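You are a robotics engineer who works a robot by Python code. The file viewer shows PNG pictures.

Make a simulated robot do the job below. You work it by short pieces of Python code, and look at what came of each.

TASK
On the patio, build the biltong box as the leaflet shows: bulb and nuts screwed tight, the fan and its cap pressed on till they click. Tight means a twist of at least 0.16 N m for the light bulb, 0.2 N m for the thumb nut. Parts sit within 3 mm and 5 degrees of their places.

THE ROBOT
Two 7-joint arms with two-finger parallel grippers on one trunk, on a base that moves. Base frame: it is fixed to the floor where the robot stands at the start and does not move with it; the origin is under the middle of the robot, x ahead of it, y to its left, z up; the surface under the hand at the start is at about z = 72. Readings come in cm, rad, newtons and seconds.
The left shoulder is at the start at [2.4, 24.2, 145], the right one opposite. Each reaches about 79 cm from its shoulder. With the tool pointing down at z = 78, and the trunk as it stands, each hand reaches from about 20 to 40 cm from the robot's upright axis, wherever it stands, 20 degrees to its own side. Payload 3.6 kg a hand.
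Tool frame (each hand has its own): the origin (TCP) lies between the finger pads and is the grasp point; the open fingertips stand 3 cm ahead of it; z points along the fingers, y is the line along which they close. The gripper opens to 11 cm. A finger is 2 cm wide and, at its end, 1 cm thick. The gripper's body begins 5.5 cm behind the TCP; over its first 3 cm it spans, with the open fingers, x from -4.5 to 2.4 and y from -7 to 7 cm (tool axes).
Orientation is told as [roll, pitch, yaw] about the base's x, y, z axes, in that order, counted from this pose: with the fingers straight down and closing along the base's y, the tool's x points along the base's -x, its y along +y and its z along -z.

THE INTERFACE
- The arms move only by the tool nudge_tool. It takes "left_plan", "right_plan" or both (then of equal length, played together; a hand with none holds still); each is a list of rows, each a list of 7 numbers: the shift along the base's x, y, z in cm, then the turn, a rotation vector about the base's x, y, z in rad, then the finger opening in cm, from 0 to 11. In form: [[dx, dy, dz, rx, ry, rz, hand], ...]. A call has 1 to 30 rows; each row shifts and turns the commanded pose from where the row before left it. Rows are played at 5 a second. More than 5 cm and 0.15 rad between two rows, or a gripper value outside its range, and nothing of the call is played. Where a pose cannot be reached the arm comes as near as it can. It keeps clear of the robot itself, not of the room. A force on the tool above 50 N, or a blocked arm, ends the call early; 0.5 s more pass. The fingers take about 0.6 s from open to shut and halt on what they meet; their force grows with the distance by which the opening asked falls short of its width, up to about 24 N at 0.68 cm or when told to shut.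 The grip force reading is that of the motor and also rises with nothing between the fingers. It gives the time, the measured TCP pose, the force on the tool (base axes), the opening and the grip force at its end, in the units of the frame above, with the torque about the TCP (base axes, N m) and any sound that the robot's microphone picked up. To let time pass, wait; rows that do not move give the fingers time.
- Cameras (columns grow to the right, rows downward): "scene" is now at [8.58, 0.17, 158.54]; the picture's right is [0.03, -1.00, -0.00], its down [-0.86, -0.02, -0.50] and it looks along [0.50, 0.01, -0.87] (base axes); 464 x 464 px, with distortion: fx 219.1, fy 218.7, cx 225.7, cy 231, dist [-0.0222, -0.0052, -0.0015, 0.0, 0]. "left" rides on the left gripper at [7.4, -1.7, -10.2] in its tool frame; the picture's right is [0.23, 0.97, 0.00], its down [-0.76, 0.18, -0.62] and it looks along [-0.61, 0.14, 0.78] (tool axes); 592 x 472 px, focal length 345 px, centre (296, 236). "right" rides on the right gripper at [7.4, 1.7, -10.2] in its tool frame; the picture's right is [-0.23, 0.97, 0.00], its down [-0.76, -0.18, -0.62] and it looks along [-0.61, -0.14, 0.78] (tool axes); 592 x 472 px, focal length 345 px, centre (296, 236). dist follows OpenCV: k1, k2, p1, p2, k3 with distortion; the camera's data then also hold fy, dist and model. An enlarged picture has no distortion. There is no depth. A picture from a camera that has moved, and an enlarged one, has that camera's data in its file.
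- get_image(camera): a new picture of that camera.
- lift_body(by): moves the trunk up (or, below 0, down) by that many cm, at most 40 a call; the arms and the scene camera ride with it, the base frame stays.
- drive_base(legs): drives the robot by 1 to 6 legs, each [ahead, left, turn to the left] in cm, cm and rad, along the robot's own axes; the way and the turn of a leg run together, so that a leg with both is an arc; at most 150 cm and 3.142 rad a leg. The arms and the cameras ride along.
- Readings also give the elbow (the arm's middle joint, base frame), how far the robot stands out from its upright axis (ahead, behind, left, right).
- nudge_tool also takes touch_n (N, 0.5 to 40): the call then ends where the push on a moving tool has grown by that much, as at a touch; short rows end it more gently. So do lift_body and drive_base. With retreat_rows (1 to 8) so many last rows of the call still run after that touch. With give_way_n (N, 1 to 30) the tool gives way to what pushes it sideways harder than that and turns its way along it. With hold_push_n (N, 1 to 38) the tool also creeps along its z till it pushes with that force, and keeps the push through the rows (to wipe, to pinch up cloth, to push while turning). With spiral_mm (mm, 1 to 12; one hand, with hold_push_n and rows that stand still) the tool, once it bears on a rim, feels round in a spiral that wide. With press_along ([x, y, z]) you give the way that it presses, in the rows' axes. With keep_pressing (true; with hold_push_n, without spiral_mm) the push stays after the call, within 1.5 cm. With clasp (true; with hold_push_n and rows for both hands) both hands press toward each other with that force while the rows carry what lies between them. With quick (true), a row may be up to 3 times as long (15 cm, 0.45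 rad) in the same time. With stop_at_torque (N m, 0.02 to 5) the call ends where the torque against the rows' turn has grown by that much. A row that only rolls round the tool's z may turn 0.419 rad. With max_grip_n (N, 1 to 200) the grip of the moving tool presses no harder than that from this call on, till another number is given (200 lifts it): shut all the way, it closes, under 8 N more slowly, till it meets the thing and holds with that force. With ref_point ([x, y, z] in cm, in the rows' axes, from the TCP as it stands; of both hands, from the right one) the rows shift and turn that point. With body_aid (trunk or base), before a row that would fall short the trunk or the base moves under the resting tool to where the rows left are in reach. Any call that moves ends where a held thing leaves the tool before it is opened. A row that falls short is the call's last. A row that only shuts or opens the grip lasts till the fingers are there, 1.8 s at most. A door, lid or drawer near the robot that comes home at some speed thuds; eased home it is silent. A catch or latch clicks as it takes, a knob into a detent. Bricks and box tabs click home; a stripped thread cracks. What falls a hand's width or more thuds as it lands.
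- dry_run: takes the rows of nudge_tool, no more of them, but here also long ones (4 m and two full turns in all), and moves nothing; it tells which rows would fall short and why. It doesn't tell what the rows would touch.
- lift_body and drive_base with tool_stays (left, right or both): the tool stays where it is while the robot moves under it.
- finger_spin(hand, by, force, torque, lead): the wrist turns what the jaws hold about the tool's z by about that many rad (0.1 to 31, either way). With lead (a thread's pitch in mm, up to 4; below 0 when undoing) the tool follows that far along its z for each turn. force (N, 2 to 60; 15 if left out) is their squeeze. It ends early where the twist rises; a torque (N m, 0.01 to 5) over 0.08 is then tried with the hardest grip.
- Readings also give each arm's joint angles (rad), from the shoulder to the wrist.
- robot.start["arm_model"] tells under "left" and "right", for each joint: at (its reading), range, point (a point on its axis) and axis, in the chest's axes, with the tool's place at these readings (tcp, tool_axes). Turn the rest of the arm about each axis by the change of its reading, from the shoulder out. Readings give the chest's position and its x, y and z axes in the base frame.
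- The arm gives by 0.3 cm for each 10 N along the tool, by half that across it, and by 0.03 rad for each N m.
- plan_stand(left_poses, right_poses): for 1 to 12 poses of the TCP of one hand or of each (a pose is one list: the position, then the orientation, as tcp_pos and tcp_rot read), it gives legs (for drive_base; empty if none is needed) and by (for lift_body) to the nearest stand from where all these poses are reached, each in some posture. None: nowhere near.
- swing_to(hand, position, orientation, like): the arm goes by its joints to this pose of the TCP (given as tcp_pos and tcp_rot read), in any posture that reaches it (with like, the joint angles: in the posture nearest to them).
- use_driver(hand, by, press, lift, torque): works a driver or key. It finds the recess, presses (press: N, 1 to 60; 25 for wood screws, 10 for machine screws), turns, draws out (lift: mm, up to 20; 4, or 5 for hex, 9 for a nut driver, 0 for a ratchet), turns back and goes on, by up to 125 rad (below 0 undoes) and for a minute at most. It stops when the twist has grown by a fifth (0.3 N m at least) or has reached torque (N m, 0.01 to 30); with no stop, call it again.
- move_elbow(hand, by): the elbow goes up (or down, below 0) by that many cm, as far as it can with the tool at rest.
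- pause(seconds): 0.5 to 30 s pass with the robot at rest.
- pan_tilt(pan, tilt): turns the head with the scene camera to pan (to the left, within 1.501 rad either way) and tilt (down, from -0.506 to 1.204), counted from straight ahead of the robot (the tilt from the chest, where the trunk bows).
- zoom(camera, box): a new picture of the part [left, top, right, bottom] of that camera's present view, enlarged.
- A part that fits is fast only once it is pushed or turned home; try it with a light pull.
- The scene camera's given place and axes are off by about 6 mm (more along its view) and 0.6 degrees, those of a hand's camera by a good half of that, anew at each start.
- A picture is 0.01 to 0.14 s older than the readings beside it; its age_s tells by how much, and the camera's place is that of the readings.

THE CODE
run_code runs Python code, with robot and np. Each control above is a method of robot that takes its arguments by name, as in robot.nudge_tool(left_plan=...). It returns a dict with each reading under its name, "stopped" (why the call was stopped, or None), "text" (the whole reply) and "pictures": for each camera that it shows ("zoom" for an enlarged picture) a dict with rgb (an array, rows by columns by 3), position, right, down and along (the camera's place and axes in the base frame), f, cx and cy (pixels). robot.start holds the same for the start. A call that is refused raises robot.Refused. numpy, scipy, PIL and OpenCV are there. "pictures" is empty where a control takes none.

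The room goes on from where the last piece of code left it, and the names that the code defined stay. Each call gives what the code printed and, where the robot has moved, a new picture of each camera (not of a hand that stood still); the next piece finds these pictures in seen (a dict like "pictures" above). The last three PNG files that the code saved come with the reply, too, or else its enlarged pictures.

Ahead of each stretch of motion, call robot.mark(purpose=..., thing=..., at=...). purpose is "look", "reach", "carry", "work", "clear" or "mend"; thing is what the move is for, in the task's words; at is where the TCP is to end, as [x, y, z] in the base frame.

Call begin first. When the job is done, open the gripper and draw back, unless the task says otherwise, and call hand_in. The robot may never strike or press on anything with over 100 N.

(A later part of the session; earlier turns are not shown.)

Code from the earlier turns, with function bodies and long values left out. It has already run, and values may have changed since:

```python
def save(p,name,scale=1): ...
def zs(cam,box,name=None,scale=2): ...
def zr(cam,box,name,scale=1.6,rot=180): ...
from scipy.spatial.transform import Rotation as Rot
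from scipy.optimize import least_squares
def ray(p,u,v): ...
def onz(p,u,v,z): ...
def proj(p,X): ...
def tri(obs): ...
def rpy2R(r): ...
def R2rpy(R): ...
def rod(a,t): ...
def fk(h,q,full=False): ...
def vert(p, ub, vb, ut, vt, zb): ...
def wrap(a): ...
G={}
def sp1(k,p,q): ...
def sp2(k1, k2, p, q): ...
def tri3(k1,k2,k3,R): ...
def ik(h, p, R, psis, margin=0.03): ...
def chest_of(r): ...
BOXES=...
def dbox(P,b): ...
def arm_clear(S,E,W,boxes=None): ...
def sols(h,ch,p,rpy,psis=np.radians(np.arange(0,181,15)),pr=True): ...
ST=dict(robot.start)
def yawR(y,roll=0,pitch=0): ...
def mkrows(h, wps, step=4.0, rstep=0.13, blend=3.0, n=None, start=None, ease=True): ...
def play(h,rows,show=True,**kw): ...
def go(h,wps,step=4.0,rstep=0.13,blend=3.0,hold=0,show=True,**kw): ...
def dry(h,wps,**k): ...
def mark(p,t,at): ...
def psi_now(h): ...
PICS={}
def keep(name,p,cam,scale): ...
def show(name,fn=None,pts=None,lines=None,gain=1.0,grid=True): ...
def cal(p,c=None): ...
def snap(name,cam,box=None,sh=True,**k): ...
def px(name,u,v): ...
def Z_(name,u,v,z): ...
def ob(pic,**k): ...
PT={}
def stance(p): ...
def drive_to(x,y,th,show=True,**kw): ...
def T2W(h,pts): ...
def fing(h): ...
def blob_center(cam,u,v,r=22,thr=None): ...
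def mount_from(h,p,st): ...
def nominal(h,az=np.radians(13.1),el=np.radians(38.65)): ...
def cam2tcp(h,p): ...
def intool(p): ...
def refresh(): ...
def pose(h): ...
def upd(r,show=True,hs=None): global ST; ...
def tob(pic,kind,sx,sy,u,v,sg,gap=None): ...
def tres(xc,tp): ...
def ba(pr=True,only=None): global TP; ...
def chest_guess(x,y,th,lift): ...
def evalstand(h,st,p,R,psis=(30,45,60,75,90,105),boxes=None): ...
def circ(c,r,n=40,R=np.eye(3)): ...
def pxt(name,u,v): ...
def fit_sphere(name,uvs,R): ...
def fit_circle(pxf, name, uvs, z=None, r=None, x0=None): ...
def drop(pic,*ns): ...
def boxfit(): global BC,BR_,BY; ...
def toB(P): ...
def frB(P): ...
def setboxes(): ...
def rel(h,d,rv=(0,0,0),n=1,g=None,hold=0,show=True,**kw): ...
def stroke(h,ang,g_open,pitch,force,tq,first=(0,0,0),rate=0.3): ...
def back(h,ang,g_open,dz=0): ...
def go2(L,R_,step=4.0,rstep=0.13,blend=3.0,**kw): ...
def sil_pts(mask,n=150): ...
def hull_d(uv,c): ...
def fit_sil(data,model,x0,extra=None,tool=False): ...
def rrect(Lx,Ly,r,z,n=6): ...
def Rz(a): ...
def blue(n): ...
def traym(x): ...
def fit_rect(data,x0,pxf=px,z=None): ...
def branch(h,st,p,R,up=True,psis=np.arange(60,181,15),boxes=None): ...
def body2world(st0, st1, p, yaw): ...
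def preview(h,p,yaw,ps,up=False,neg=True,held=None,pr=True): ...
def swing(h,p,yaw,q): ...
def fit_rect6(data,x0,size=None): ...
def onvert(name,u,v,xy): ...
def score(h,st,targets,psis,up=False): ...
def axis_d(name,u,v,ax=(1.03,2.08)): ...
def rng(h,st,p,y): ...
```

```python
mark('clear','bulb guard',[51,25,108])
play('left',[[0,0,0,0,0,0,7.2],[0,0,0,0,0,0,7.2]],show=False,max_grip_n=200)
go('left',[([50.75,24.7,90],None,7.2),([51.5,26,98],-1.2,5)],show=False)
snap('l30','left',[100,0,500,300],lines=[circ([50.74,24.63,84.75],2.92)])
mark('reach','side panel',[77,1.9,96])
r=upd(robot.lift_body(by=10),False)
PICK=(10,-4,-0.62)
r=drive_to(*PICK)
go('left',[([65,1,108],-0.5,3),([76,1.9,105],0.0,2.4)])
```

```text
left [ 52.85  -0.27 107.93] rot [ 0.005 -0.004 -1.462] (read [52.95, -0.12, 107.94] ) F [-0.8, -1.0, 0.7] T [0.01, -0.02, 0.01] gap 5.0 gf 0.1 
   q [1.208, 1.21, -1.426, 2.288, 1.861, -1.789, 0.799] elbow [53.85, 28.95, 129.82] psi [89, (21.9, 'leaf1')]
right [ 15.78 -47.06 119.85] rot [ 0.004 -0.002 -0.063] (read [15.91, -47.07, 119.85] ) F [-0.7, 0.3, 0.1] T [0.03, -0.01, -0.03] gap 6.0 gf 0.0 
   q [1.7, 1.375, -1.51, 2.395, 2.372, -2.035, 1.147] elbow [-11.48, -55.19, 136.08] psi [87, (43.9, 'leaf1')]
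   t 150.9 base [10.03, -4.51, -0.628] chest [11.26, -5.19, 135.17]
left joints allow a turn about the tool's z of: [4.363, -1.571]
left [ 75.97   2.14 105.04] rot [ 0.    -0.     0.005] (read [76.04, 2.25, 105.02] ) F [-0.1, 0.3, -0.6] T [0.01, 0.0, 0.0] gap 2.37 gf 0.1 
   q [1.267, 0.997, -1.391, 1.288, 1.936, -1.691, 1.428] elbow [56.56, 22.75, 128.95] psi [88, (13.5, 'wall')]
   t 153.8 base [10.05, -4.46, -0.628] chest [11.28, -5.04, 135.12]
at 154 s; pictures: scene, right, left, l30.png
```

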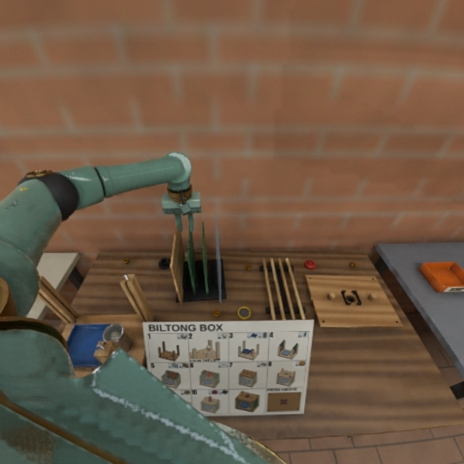

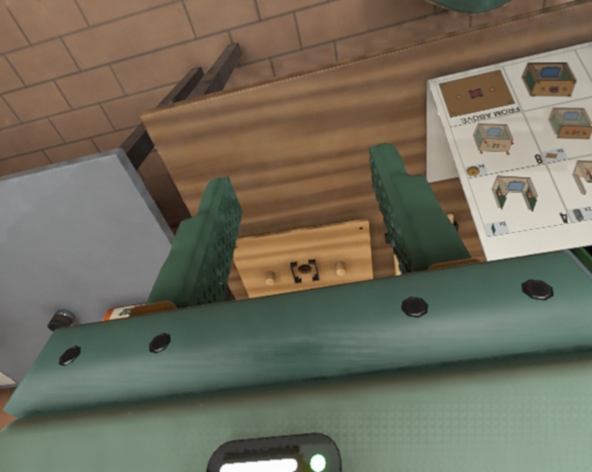

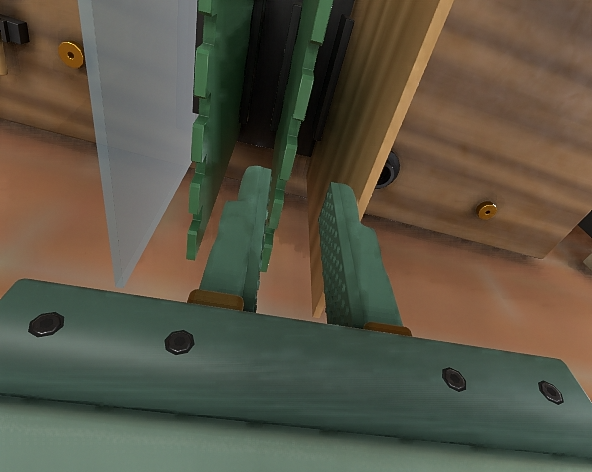

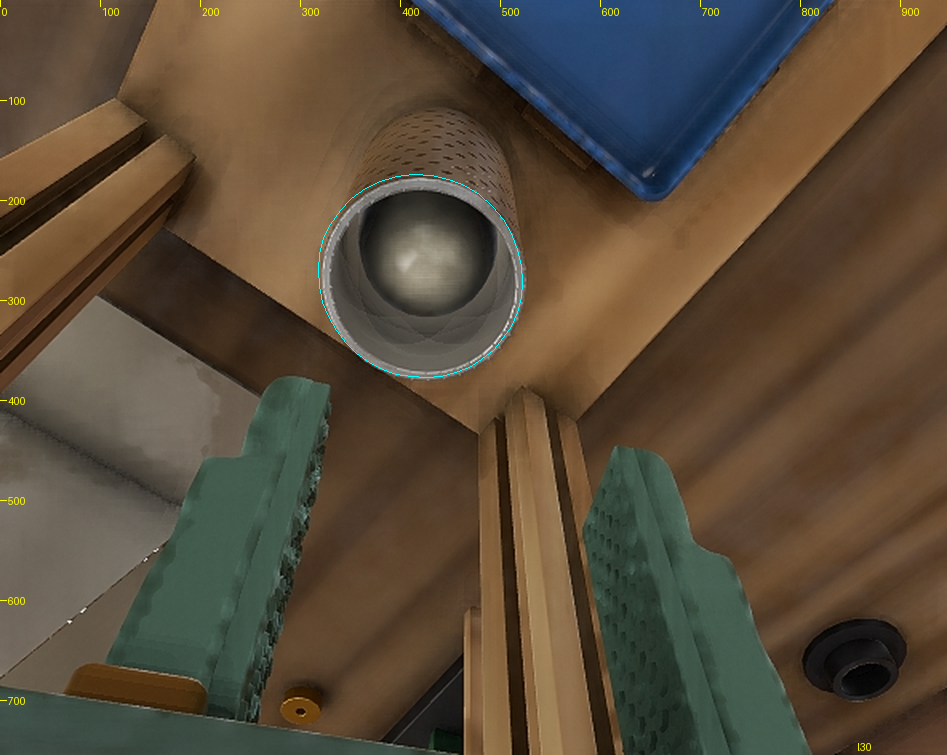

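```python
snap('l31a','left',[160,0,360,160],gain=1.3)
snap('l31b','left',[100,140,340,330],gain=1.3)
snap('s31','scene',[150,210,250,310],gain=1.3)
```

```text
at 154 s; pictures: l31a.png, l31b.png, s31.png
```

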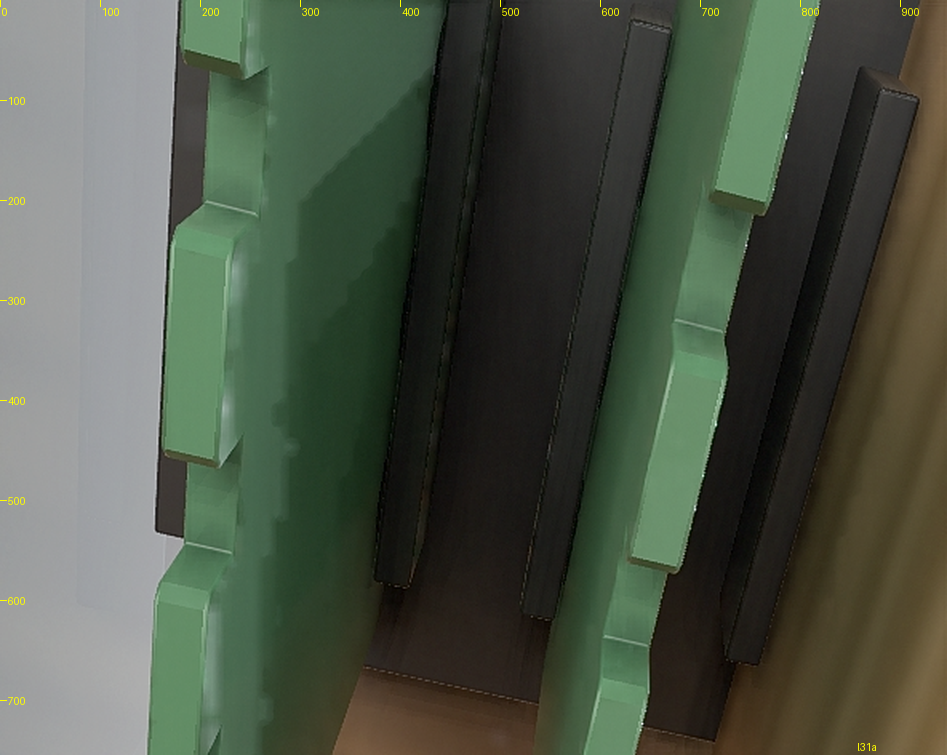

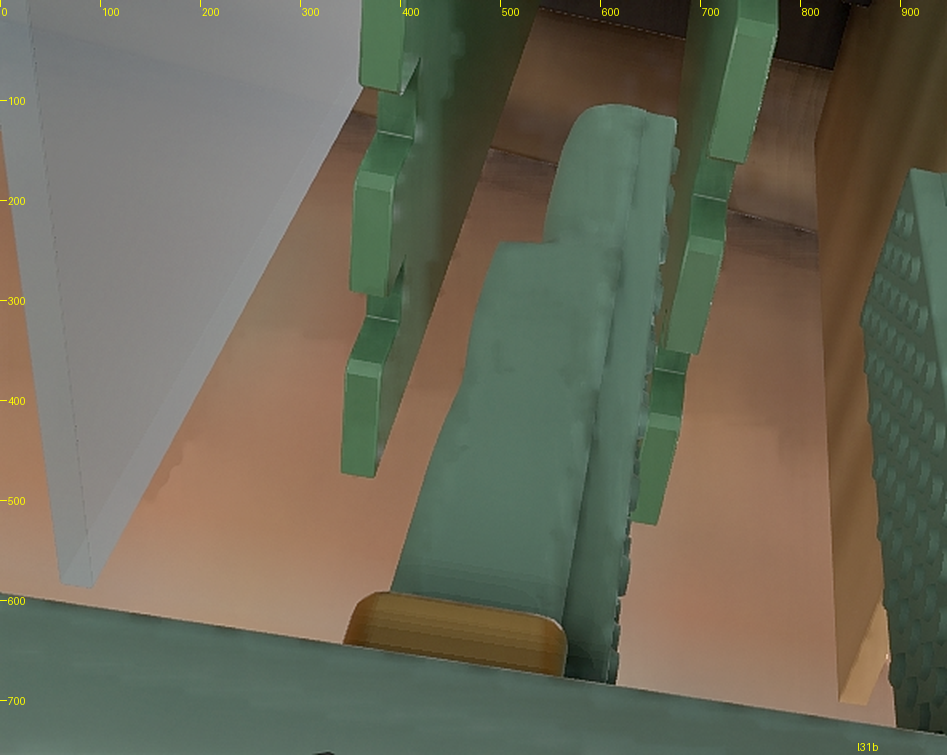

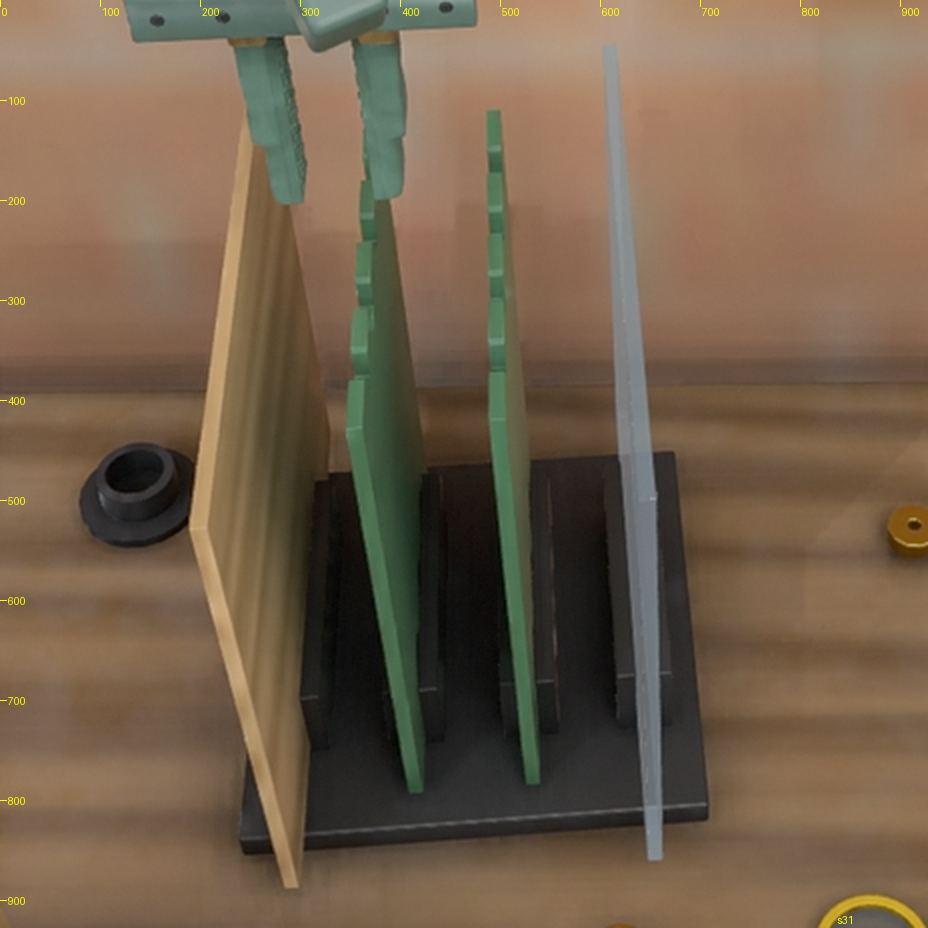

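```python
import time
ob('l31b',g2FT=(358,475,2),g1FT=(641,523,2.5),clFT=(77,585,2),woodFT=(853,703,2))
ob('s31',g2FT=(494,111),clFT=(610,46),woodNT=(199,528),g1NT=(355,432,2),g2NT=(498,420,2),clNT=(650,497,2),woodNB=(291,886),g1NB=(416,792),g2NB=(533,783),clNB=(655,858),nutC=(914,525))
snap('l31c','left',[30,20,110,90],sh=False); 
keep('l31',seen['left'],'left',1); ob('l31',nutC=(70,55,0.7),nutA=(487,211,0.7))
ob('l30',nutB=(300,712,2))
t=time.time(); ba(only='g[12]|wood|cl|nut|t[FB]'); print(time.time()-t); boxfit()
zt=PT['g2FT'][2]
print('g1 teeth',[np.round(Z_('l31a',*uv,zt),2) for uv in [(739,197),(700,373),(654,561),(622,696)]],[np.round(Z_('l31b',*uv,zt),2) for uv in [(756,32),(727,157),(705,250),(683,350),(663,430),(641,523)]])
print('g2 teeth',[np.round(Z_('l31a',*uv,zt),2) for uv in [(213,58),(201,247),(191,455),(182,606)]],[np.round(Z_('l31b',*uv,zt),2) for uv in [(379,86),(373,187),(367,291),(363,375),(358,475)]])
print('thick',np.linalg.norm(Z_('l31a',712,191,zt)-Z_('l31a',766,203,zt)),np.linalg.norm(Z_('l31a',165,450,zt)-Z_('l31a',218,459,zt)),np.linalg.norm(Z_('l31b',60,583,zt)-Z_('l31b',94,587,zt)),np.linalg.norm(Z_('l31b',839,701,zt)-Z_('l31b',867,705,zt)))
print('near tops',Z_('s31',355,432,zt),Z_('s31',498,420,zt))
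```

```text
outlier l0 bFR [-2.4 -0.6]
rms 0.52 n 171 tool rms 0.3 nuis rms 0.35 TP [ 2.303 -6.377  2.519  4.592  0.978  0.054  2.96 ]
scene [ 0.12 -0.01 -0.   11.6   5.64 -0.73] +- [0.09 0.1  0.12 1.23 1.26 1.15]
left [ 0.02 -0.38  0.2   9.04 -1.77 -1.74] +- [0.02 0.06 0.09 1.25 0.94 0.61]
right [-0.22  0.01 -0.28 -8.31 -1.3  -1.96] +- [0.02 0.06 0.1  1.74 1.29 0.66]
tFL [ 42.25  45.91 100.88] [0.05 0.05 0.11]
tBL [ 60.99  45.15 100.88] [0.08 0.06 0.11]
tBR [ 59.91  18.4  100.88] [0.05 0.04 0.11]
tFR [ 41.2   19.17 100.88] [0.04 0.04 0.1 ]
nutA [89.26 33.61 73.41] [0.09 0.07 0.16]
woodNT [64.55  6.72 97.29] [0.08 0.05 0.13]
nutB [60.9  -6.71 73.34] [0.11 0.16 0.24]
nutC [ 81.54 -21.81  73.37] [0.15 0.11 0.23]
woodFT [89.51  6.97 97.16] [0.08 0.06 0.12]
g1FT [85.48  1.92 97.25] [0.42 0.07 0.4 ]
g2FT [85.57 -3.08 97.2 ] [0.3  0.07 0.3 ]
clFT [89.64 -8.06 97.16] [0.26 0.09 0.24]
clNT [65.67 -8.36 96.15] [0.6 0.1 0.7]
woodNB [64.57  6.77 73.71] [0.12 0.06 0.22]
clNB [65.24 -8.27 72.83] [0.46 0.1  0.77]
g1NB [68.62  1.79 73.66] [0.28 0.07 0.43]
g2NB [68.89 -3.22 73.33] [0.49 0.08 0.77]
10.708172082901001
box [51.087 32.161] -0.04009894776520878 18.74107988580654 26.76561026326886
g1 teeth [array([70.84,  1.83, 97.2 ]), array([72.46,  1.87, 97.2 ]), array([74.43,  1.87, 97.2 ]), array([76.02,  1.88, 97.2 ])] [array([76.02,  1.88, 97.2 ]), array([77.99,  1.9 , 97.2 ]), array([79.64,  1.91, 97.2 ]), array([81.6 ,  1.95, 97.2 ]), array([83.34,  1.95, 97.2 ]), array([85.58,  1.97, 97.2 ])]
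g2 teeth [array([70.88, -3.14, 97.2 ]), array([72.47, -3.14, 97.2 ]), array([74.47, -3.1 , 97.2 ]), array([76.13, -3.1 , 97.2 ])] [array([78.04, -3.1 , 97.2 ]), array([79.71, -3.09, 97.2 ]), array([81.62, -3.08, 97.2 ]), array([83.33, -3.06, 97.2 ]), array([85.59, -3.03, 97.2 ])]
thick 0.5289769960947439 0.5465315921789196 0.6117774475951395 0.5837161424312944
near tops [68.464  1.759 97.197] [68.65  -3.229 97.197]
at 154 s; pictures: 371_zoom.png
```

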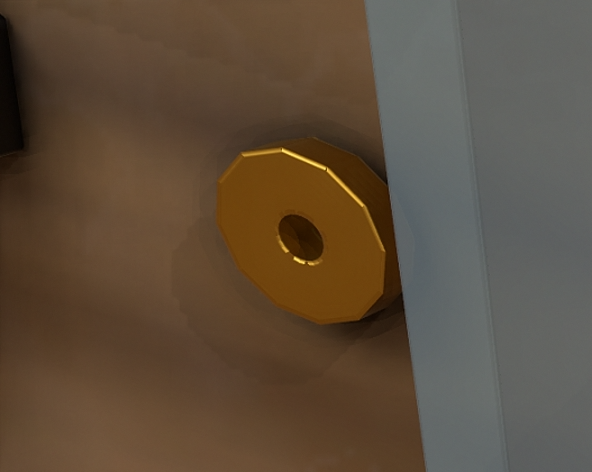

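```python
go('left',[([78.8,1.91,101],0.008,2.2),([78.8,1.91,96.0],0.008,2.0)],step=3)
```

```text
left joints allow a turn about the tool's z of: [4.014, -1.92]
left [78.81  1.82 95.88] rot [0.002 0.001 0.006] (read [78.87, 1.95, 95.68] ) F [-1.0, -1.0, -0.4] T [-0.02, 0.0, -0.03] gap 2.1 gf 0.0 
   q [1.127, 0.784, -1.358, 0.867, 1.824, -1.484, 1.134] elbow [56.17, 17.19, 124.38] psi [88, (10.2, 'rack')]
   t 156.4 base [10.05, -4.46, -0.628] chest [11.29, -5.05, 135.12]
at 156 s; pictures: scene, left
```

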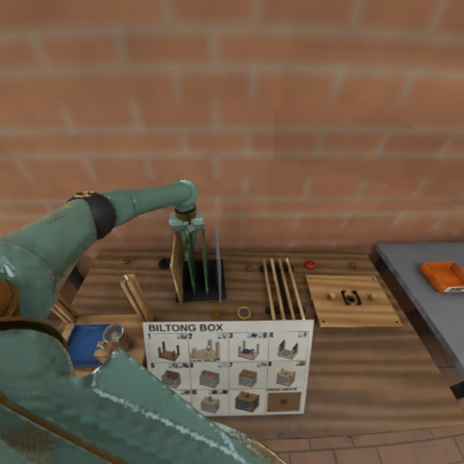

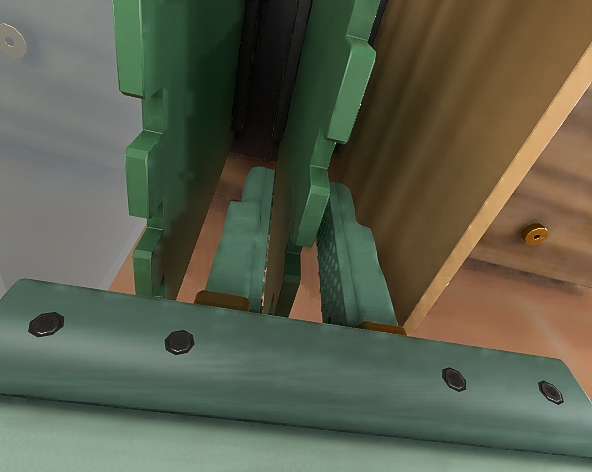

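```python
snap('l32','left',[230,0,430,260],gain=1.3)
play('left',[[0,0.04,0,0,0,0,1.0],[0,0,0,0,0,0,0],[0,0,0,0,0,0,0]],max_grip_n=200)
PG=pose('left')
mark('carry','side panel',[53,45.5,97.5])
go('left',[([78.8,1.9,102],None,0)],step=2)
```

```text
left joints allow a turn about the tool's z of: [4.014, -1.92]
left [78.73  1.85 95.87] rot [0.001 0.001 0.005] (read [79.03, 1.98, 95.95] ) F [-0.1, 1.1, 1.3] T [0.0, 0.0, 0.04] gap 0.57 gf 23.9 
   q [1.127, 0.782, -1.356, 0.862, 1.824, -1.485, 1.131] elbow [56.0, 17.42, 124.28] psi [88, (10.2, 'rack')]
   t 157.4 base [10.05, -4.46, -0.628] chest [11.26, -5.05, 135.13]
left joints allow a turn about the tool's z of: [4.189, -1.745]
left [ 78.79   1.96 102.27] rot [0.002 0.001 0.006] (read [79.08, 2.06, 102.04] ) F [1.1, 0.3, -0.7] T [0.02, -0.02, 0.02] gap 0.57 gf 23.7 
   q [1.244, 0.881, -1.393, 1.035, 1.909, -1.628, 1.264] elbow [56.63, 19.56, 127.5] psi [88, (10.5, 'wall')]
   t 158.8 base [10.05, -4.46, -0.628] chest [11.3, -5.05, 135.11]
at 159 s; pictures: scene, left, l32.png
```

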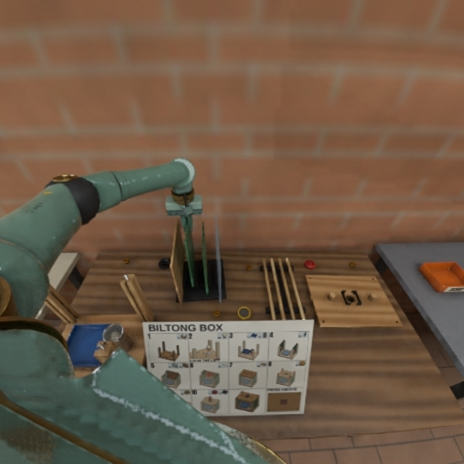

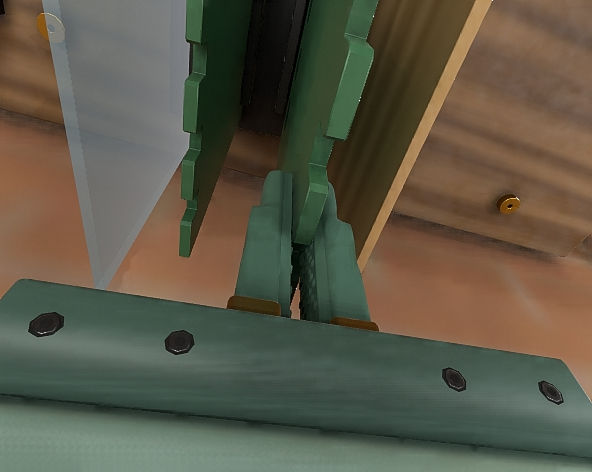

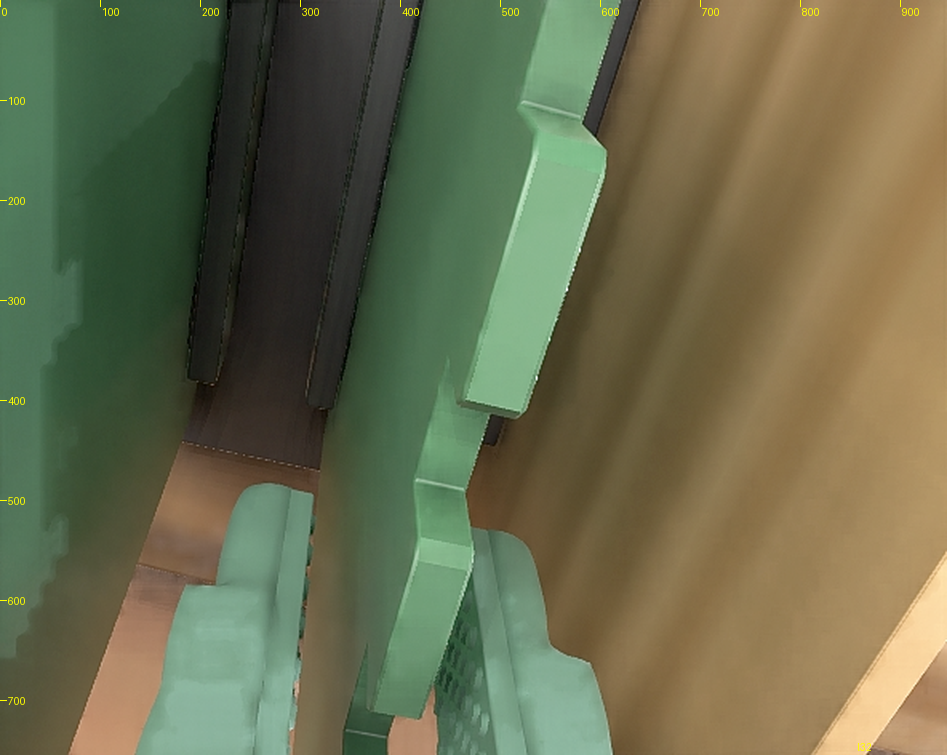

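```python
PLACE=(7,9,0)
tgt=frB([1.8,13.4,125.6])
pp,yy=body2world(ST['robot x, y, heading'],PLACE,tgt,BY); print(pp,yy)
W_=[([78.6,1.9,121.5],0.006,0),(pp,yy,0)]
dry('left',W_)
r=go('left',W_)
```

```text
[ 69.047  -2.216 125.6  ] -0.6680989477652088
12 rows: every row is in reach
left joints allow a turn about the tool's z of: [4.712, -2.094]
left [ 69.07  -2.18 125.44] rot [-0.002 -0.001 -0.666] (read [69.19, -2.17, 125.51] ) F [0.7, 0.2, -1.0] T [-0.01, -0.03, 0.0] gap 0.57 gf 24.2 
   q [1.681, 1.019, -1.367, 1.606, 2.464, -2.309, 1.4] elbow [56.79, 23.14, 136.69] psi [80, (20.4, 'wall')]
   t 161.6 base [10.05, -4.46, -0.628] chest [11.29, -5.03, 135.11]
at 162 s; pictures: scene, left
```

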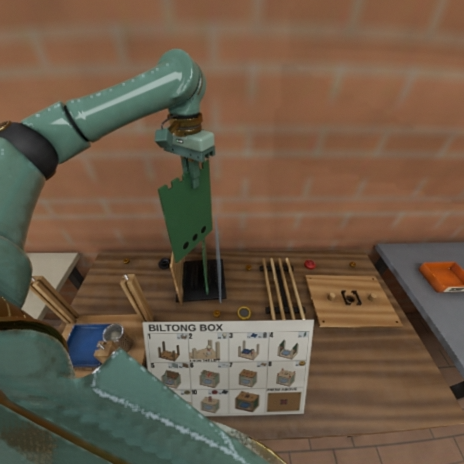

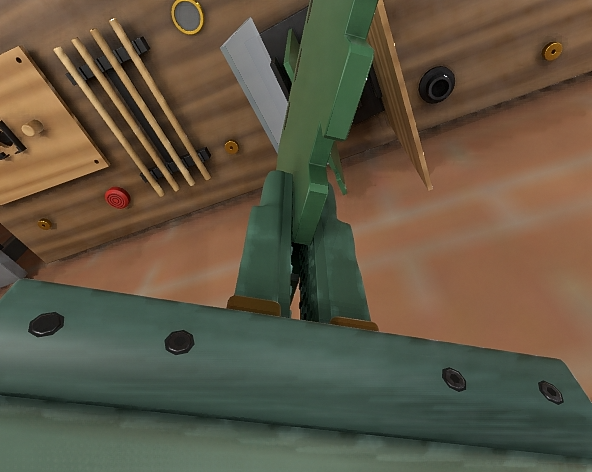

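```python
snap('l33a','left',[0,0,300,240])
snap('s33','scene',[130,140,260,270])
P33=pose('left')
snap('l33b','left',[245,115,335,195],gain=1.3)
```

```text
at 162 s; pictures: l33a.png, s33.png, l33b.png
```

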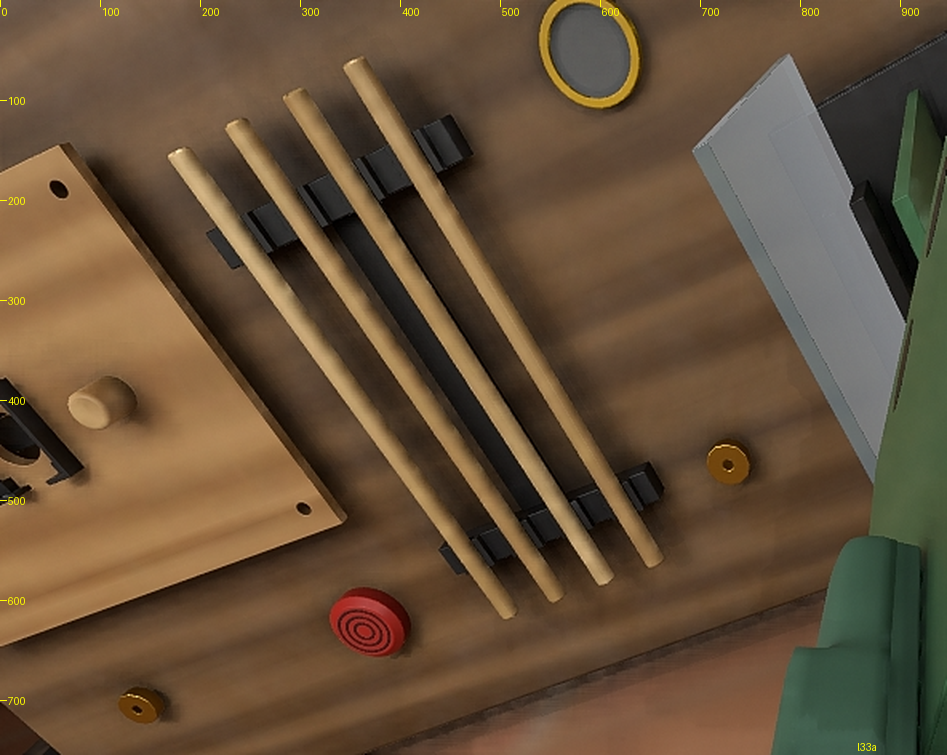

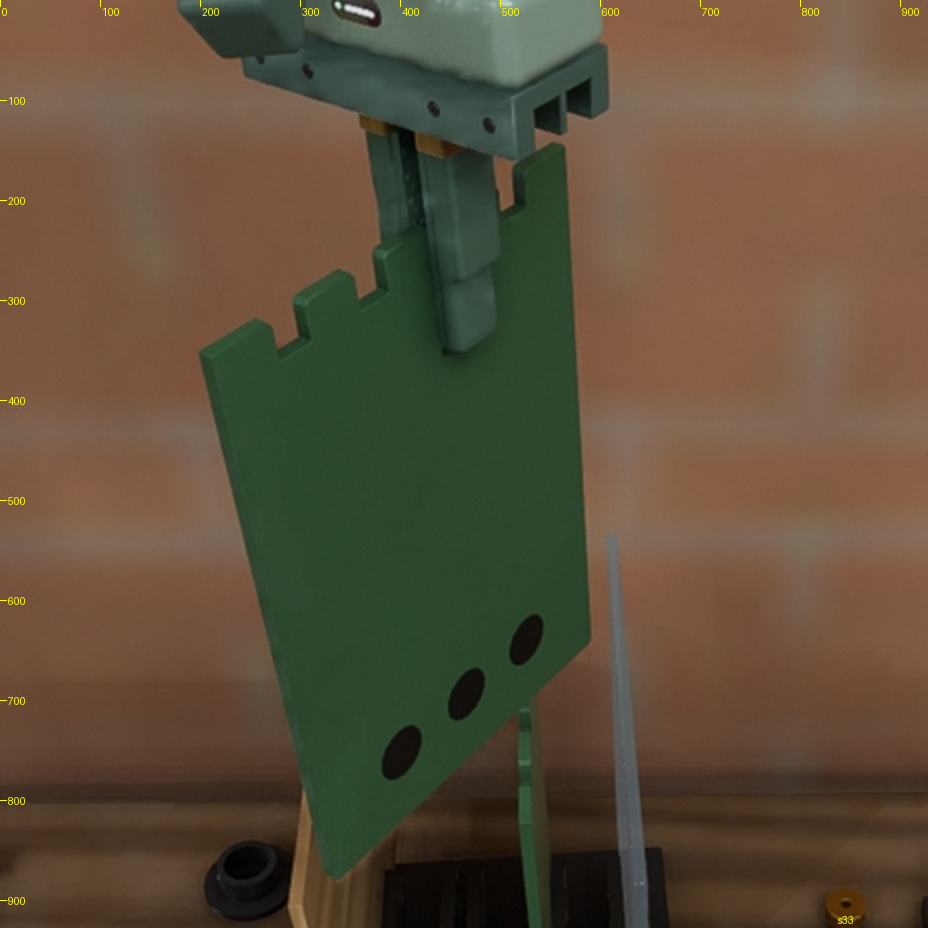

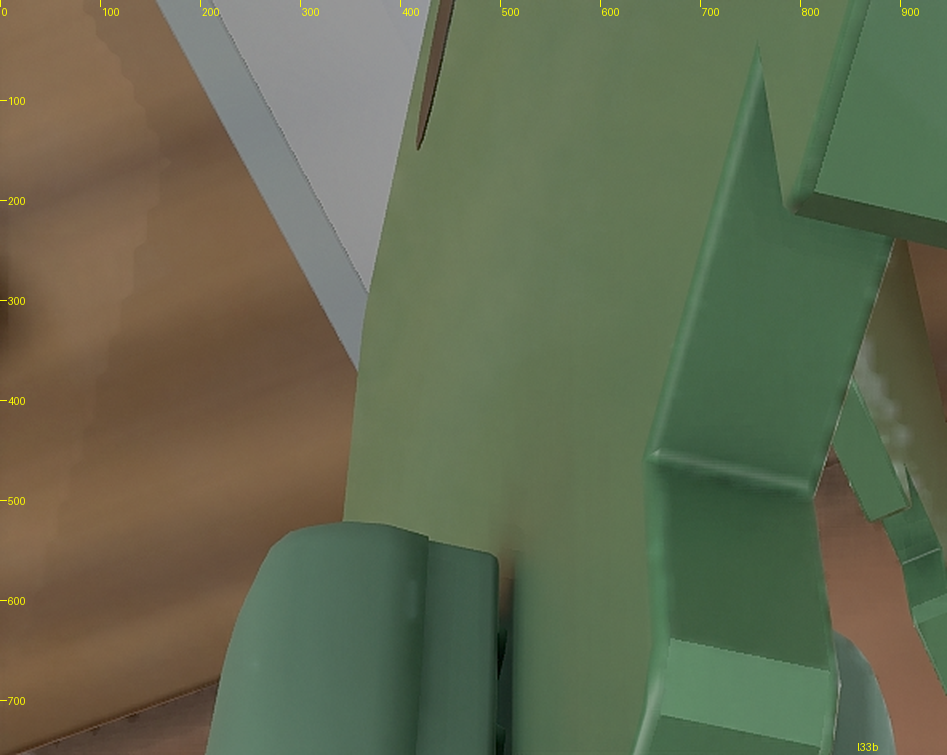

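```python
ob('l33a',nutC=(728,465,2),nutD=(137,709,2),cap=(364,631,2),hFL=(59,189,2),hBL=(303,508,2),mesh=(590,49,3)); ob('s33',nutC=(846,904,2))
def panel_T(x):
    # x: centre x, y, z of top, rot about tool x, y, z, L, H
    return np.array(x[:3]),Rot.from_rotvec(x[3:6]).as_matrix()
def ppt(x,a,s,b,T=0.6):
    # a: -1 far .. +1 near end; s: face side; b: 0 top .. 1 bottom
    c,R=panel_T(x); return c+R@np.array([a*x[6]/2,s*T/2,b*x[7]])
def line_res(pc,A,B,uv,s):
    (a,b)=(proj(pc,[A,B])+.5)*s-.5; d=(b-a)/np.linalg.norm(b-a); return (np.array(uv)-a)@np.array([-d[1],d[0]])
def fit_panel(x0,scene=None,edges=(),pts=(),Pw=None,sig0=(.15,.03,.15,.01,.006,.003,.1,.15)):
    x0=np.array(x0,float)
    def f(z):
        x=z[:8]; r=[(x-x0)/np.array(sig0),z[8:11]/0.1]
        if scene:
            pc=cal(PICS[scene[0]]); s=PICS[scene[0]]['scale']
            for k,uv in scene[1]: r.append(((proj(pc,Pw[0]+Pw[1]@ppt(x,*k)+z[8:11])[0]+.5)*s-.5-uv)/2.0)
        for n,k1,k2,uvs in edges:
            pc=cal(intool(PICS[n])); r.append(np.array([line_res(pc,ppt(x,*k1),ppt(x,*k2),uv,PICS[n]['scale']) for uv in uvs])/1.5)
        for n,k,uv,sg in pts:
            pc=cal(intool(PICS[n])); r.append(((proj(pc,ppt(x,*k))[0]+.5)*PICS[n]['scale']-.5-uv)/sg)
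        return np.concatenate(r)
    s=least_squares(f,np.r_[x0,0,0,0],x_scale='jac'); sd=np.sqrt(np.diag(np.linalg.inv(s.jac.T@s.jac)))
    print('panel',np.round(s.x,4),'\n sd',np.round(sd[:8],4),'\n res',np.round(s.fun,1)); return s.x[:8]
snap('l33c','left',[265,0,385,100],gain=1.3)
PX=fit_panel([1.72,0,-1.33,0,0,0,17,23.8],scene=('s33',[((1,-1,0),(209,360)),((-1,-1,0),(564,148)),((-1,-1,1),(591,640)),((1,-1,1),(340,879))]),
  edges=[('l33b',(1,-1,1),(-1,-1,1),[(428,3),(400,140),(370,285)]),('l33b',(-1,-1,0),(-1,-1,1),[(358,380),(344,510)])],Pw=P33)
def plines(x): return [[ppt(x,*k) for k in [(1,s,0),(-1,s,0),(-1,s,1),(1,s,1),(1,s,0)]] for s in (-1,1)]
def pl_w(h,x):
    out=[]
    for L in plines(x):
        for a,b in zip(L[:-1],L[1:]): out.append(T2W(h,[a+(b-a)*t for t in np.linspace(0,1,5)]))
    return out
show('l33c',lines=pl_w('left',PX)[:4],gain=1.3)
```

```text
panel [ 1.821  0.018 -1.363  0.001 -0.005 -0.002 16.922 23.709  0.073  0.017  0.049] 
 sd [0.091 0.028 0.097 0.001 0.003 0.002 0.072 0.101] 
 res [ 0.7  0.6 -0.2  0.1 -0.8 -0.7 -0.8 -0.6  0.7  0.2  0.5  1.4  0.1 -0.3 -0.7  0.1  0.  -1.5  1.2  0.9  0.3 -0.1  1.1  0.3]
at 162 s; pictures: l33c.png
```

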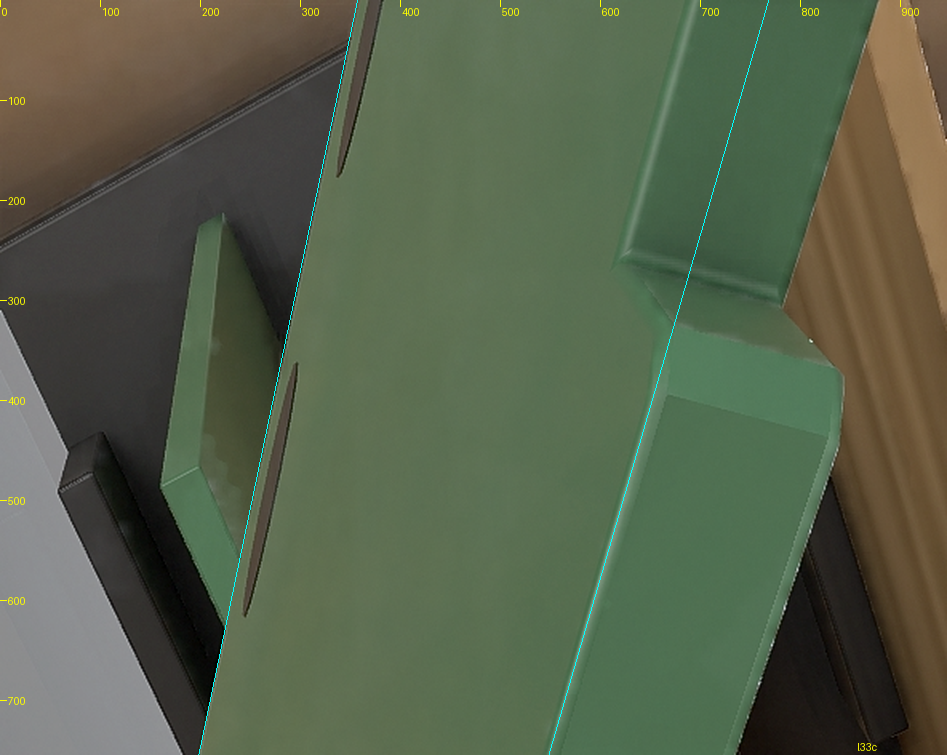

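```python
E33=[('l33b',(1,-1,1),(-1,-1,1),[(428,3),(400,140),(370,285)]),('l33b',(-1,-1,0),(-1,-1,1),[(358,380),(344,510)]),('l33c',(1,-1,1),(-1,-1,1),[(356,3),(282,350),(199,750)])]
TE=lambda a:((a/8.5,-1,0),(a/8.5,1,0))
E33+=[('l33c',*TE(4.57),[(668,394),(828,437)]),('l33b',*TE(2.6),[(815,190),(940,221)]),('l33b',*TE(0.99),[(662,715),(826,750)])]
PX=fit_panel([1.72,0,-1.33,0,0,0,17,23.8],scene=('s33',[((1,-1,0),(209,360)),((-1,-1,0),(564,148)),((-1,-1,1),(591,640)),((1,-1,1),(340,879))]),edges=E33,Pw=P33,sig0=(.15,.03,.15,.01,.006,.003,.03,.15))
def corners(h,x): return toB(T2W(h,[ppt(x,1,0,1),ppt(x,-1,0,1)]))
r=drive_to(*PLACE)
print(corners('left',PX))
```

```text
panel [ 1.82   0.011 -1.384  0.001 -0.012 -0.003 16.98  23.839  0.091  0.059  0.028] 
 sd [0.01  0.027 0.018 0.001 0.003 0.001 0.029 0.098] 
 res [ 0.7  0.4 -0.4  0.1 -2.  -0.9 -0.7  0.3  0.9  0.6  0.3  0.8  1.1 -0.7 -1.7  0.8 -0.7 -0.4  1.5  1.   0.5  0.2  1.8  1.   0.1  0.9  0.3  2.2  2.8 -7.  -5.1
  3.5  4.8]
left [ 53.22  45.82 125.49] rot [-0.003 -0.001 -0.036] (read [53.32, 45.91, 125.47] ) F [0.6, -0.5, 0.2] T [-0.01, -0.04, -0.01] gap 0.57 gf 24.0 
   q [1.677, 1.019, -1.365, 1.602, 2.463, -2.309, 1.389] elbow [28.39, 58.85, 136.63] psi [80, (34.0, 'FL')]
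right [ 37.04 -21.84 119.76] rot [ 0.002 -0.001  0.572] (read [36.96, -21.67, 119.92] ) F [0.1, -0.1, 0.8] T [0.01, 0.01, -0.02] gap 6.0 gf 0.0 
   q [1.702, 1.375, -1.51, 2.395, 2.374, -2.035, 1.147] elbow [19.75, -44.92, 135.8] psi [87, (33.7, 'leaf1')]
   t 164.3 base [6.83, 8.54, 0.013] chest [8.24, 9.16, 135.12]
[[ -8.433  13.594 102.93 ]
 [  8.545  13.71  103.141]]
at 164 s; pictures: scene, right, left
```

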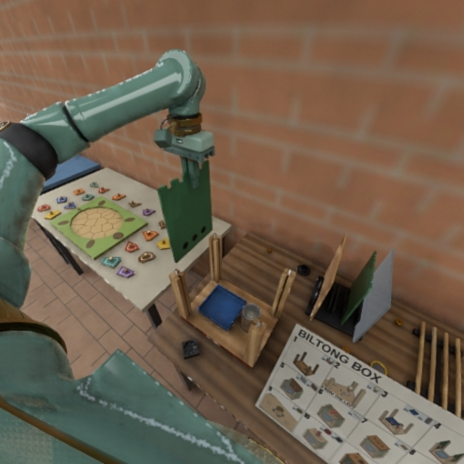

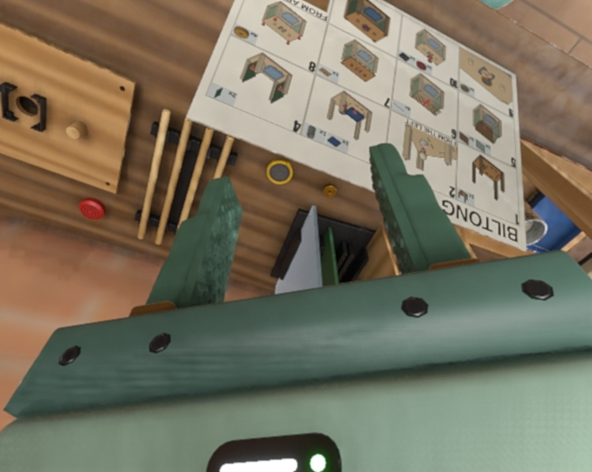

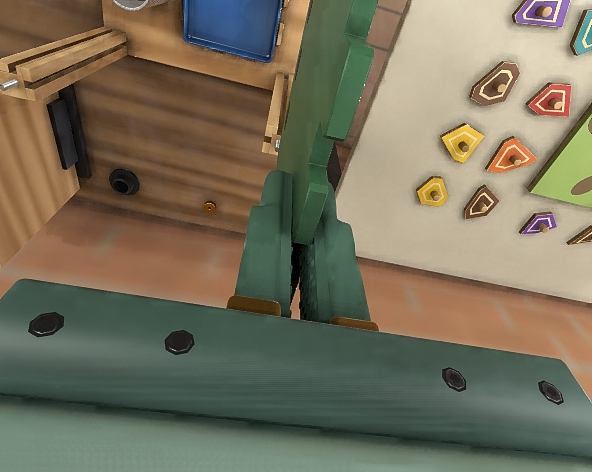

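```python
PX=np.array([1.82,0.012,-1.37,0.001,-0.005,-0.0025,16.98,23.8]); ZP=PT['pFRo'][2]
def want(x,slot,hgt,tilt=0.0):
    # tool pose that puts the panel over slot=(u,v,yaw in box), bottom edge hgt above the post tops
    c,Rp=panel_T(x); Rw=BR_@yawR(slot[2])@rod(np.array([0,1.,0]),tilt); R=Rw@Rp.T
    return frB([slot[0],slot[1],ZP+hgt])-R@ppt(x,0,0,1),R
def step_to(h,p,R,cur=None,n=3,show=True,**kw):
    p0,R0_=cur or pose(h); d=p-p0; rv=Rot.from_matrix(R@R0_.T).as_rotvec(); print('shift',np.round(d,3),'turn',np.round(rv,4))
    return rel(h,d,rv,n=n,show=show,**kw)
SLOT=(0,13.4,0)
step_to('left',*want(PX,SLOT,1.0)); print(corners('left',PX))
def ptop(su,sv):
    L=[(11,15),(11,11.8),(9.76,11.8),(9.76,12.6),(9.04,12.6),(9.04,11.8),(7.8,11.8),(7.8,13.04),(8.6,13.04),(8.6,13.76),(7.8,13.76),(7.8,15),(11,15)]
    return frB([[su*a,sv*b,ZP] for a,b in L])
POSTS=lambda:[ptop(a,b) for a in (1,-1) for b in (1,-1)]
def snapat(name,cam,X,w=100,**k):
    p=robot.get_image(camera=cam)['pictures'][cam]; p=dict(p); p['cam']=cam; u,v=proj(cal(p),X)[0]; H,W=p['rgb'].shape[:2]; hh=w*H/W
    u=min(max(u,w/2),W-w/2); v=min(max(v,hh/2),H-hh/2); snap(name,cam,[u-w/2,v-hh/2,u+w/2,v+hh/2],**k)
snapat('l34a','left',frB([8.6,13.0,ZP]),98,gain=1.3)
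snapat('l34b','left',frB([9,-13.0,ZP]),98,gain=1.3)
snapat('s34','scene',frB([0,13.4,ZP]),78,gain=1.3)
```

```text
shift [ 0.22  -0.353 -3.291] turn [ 0.004  0.005 -0.006]
left joints allow a turn about the tool's z of: [4.712, -1.92]
left [ 53.29  45.63 122.14] rot [ 0.005  0.004 -0.044] (read [53.5, 45.84, 122.17] ) F [-0.3, 1.1, -1.6] T [0.02, -0.05, -0.01] gap 0.57 gf 24.2 
   q [1.59, 1.021, -1.346, 1.621, 2.361, -2.231, 1.333] elbow [28.35, 58.41, 135.3] psi [80, (32.7, 'FL')]
   t 166.1 base [6.83, 8.54, 0.013] chest [8.22, 9.21, 135.12]
[[-8.631 13.667 99.71 ]
 [ 8.349 13.635 99.719]]
at 166 s; pictures: scene, left, l34a.png, l34b.png, s34.png
```

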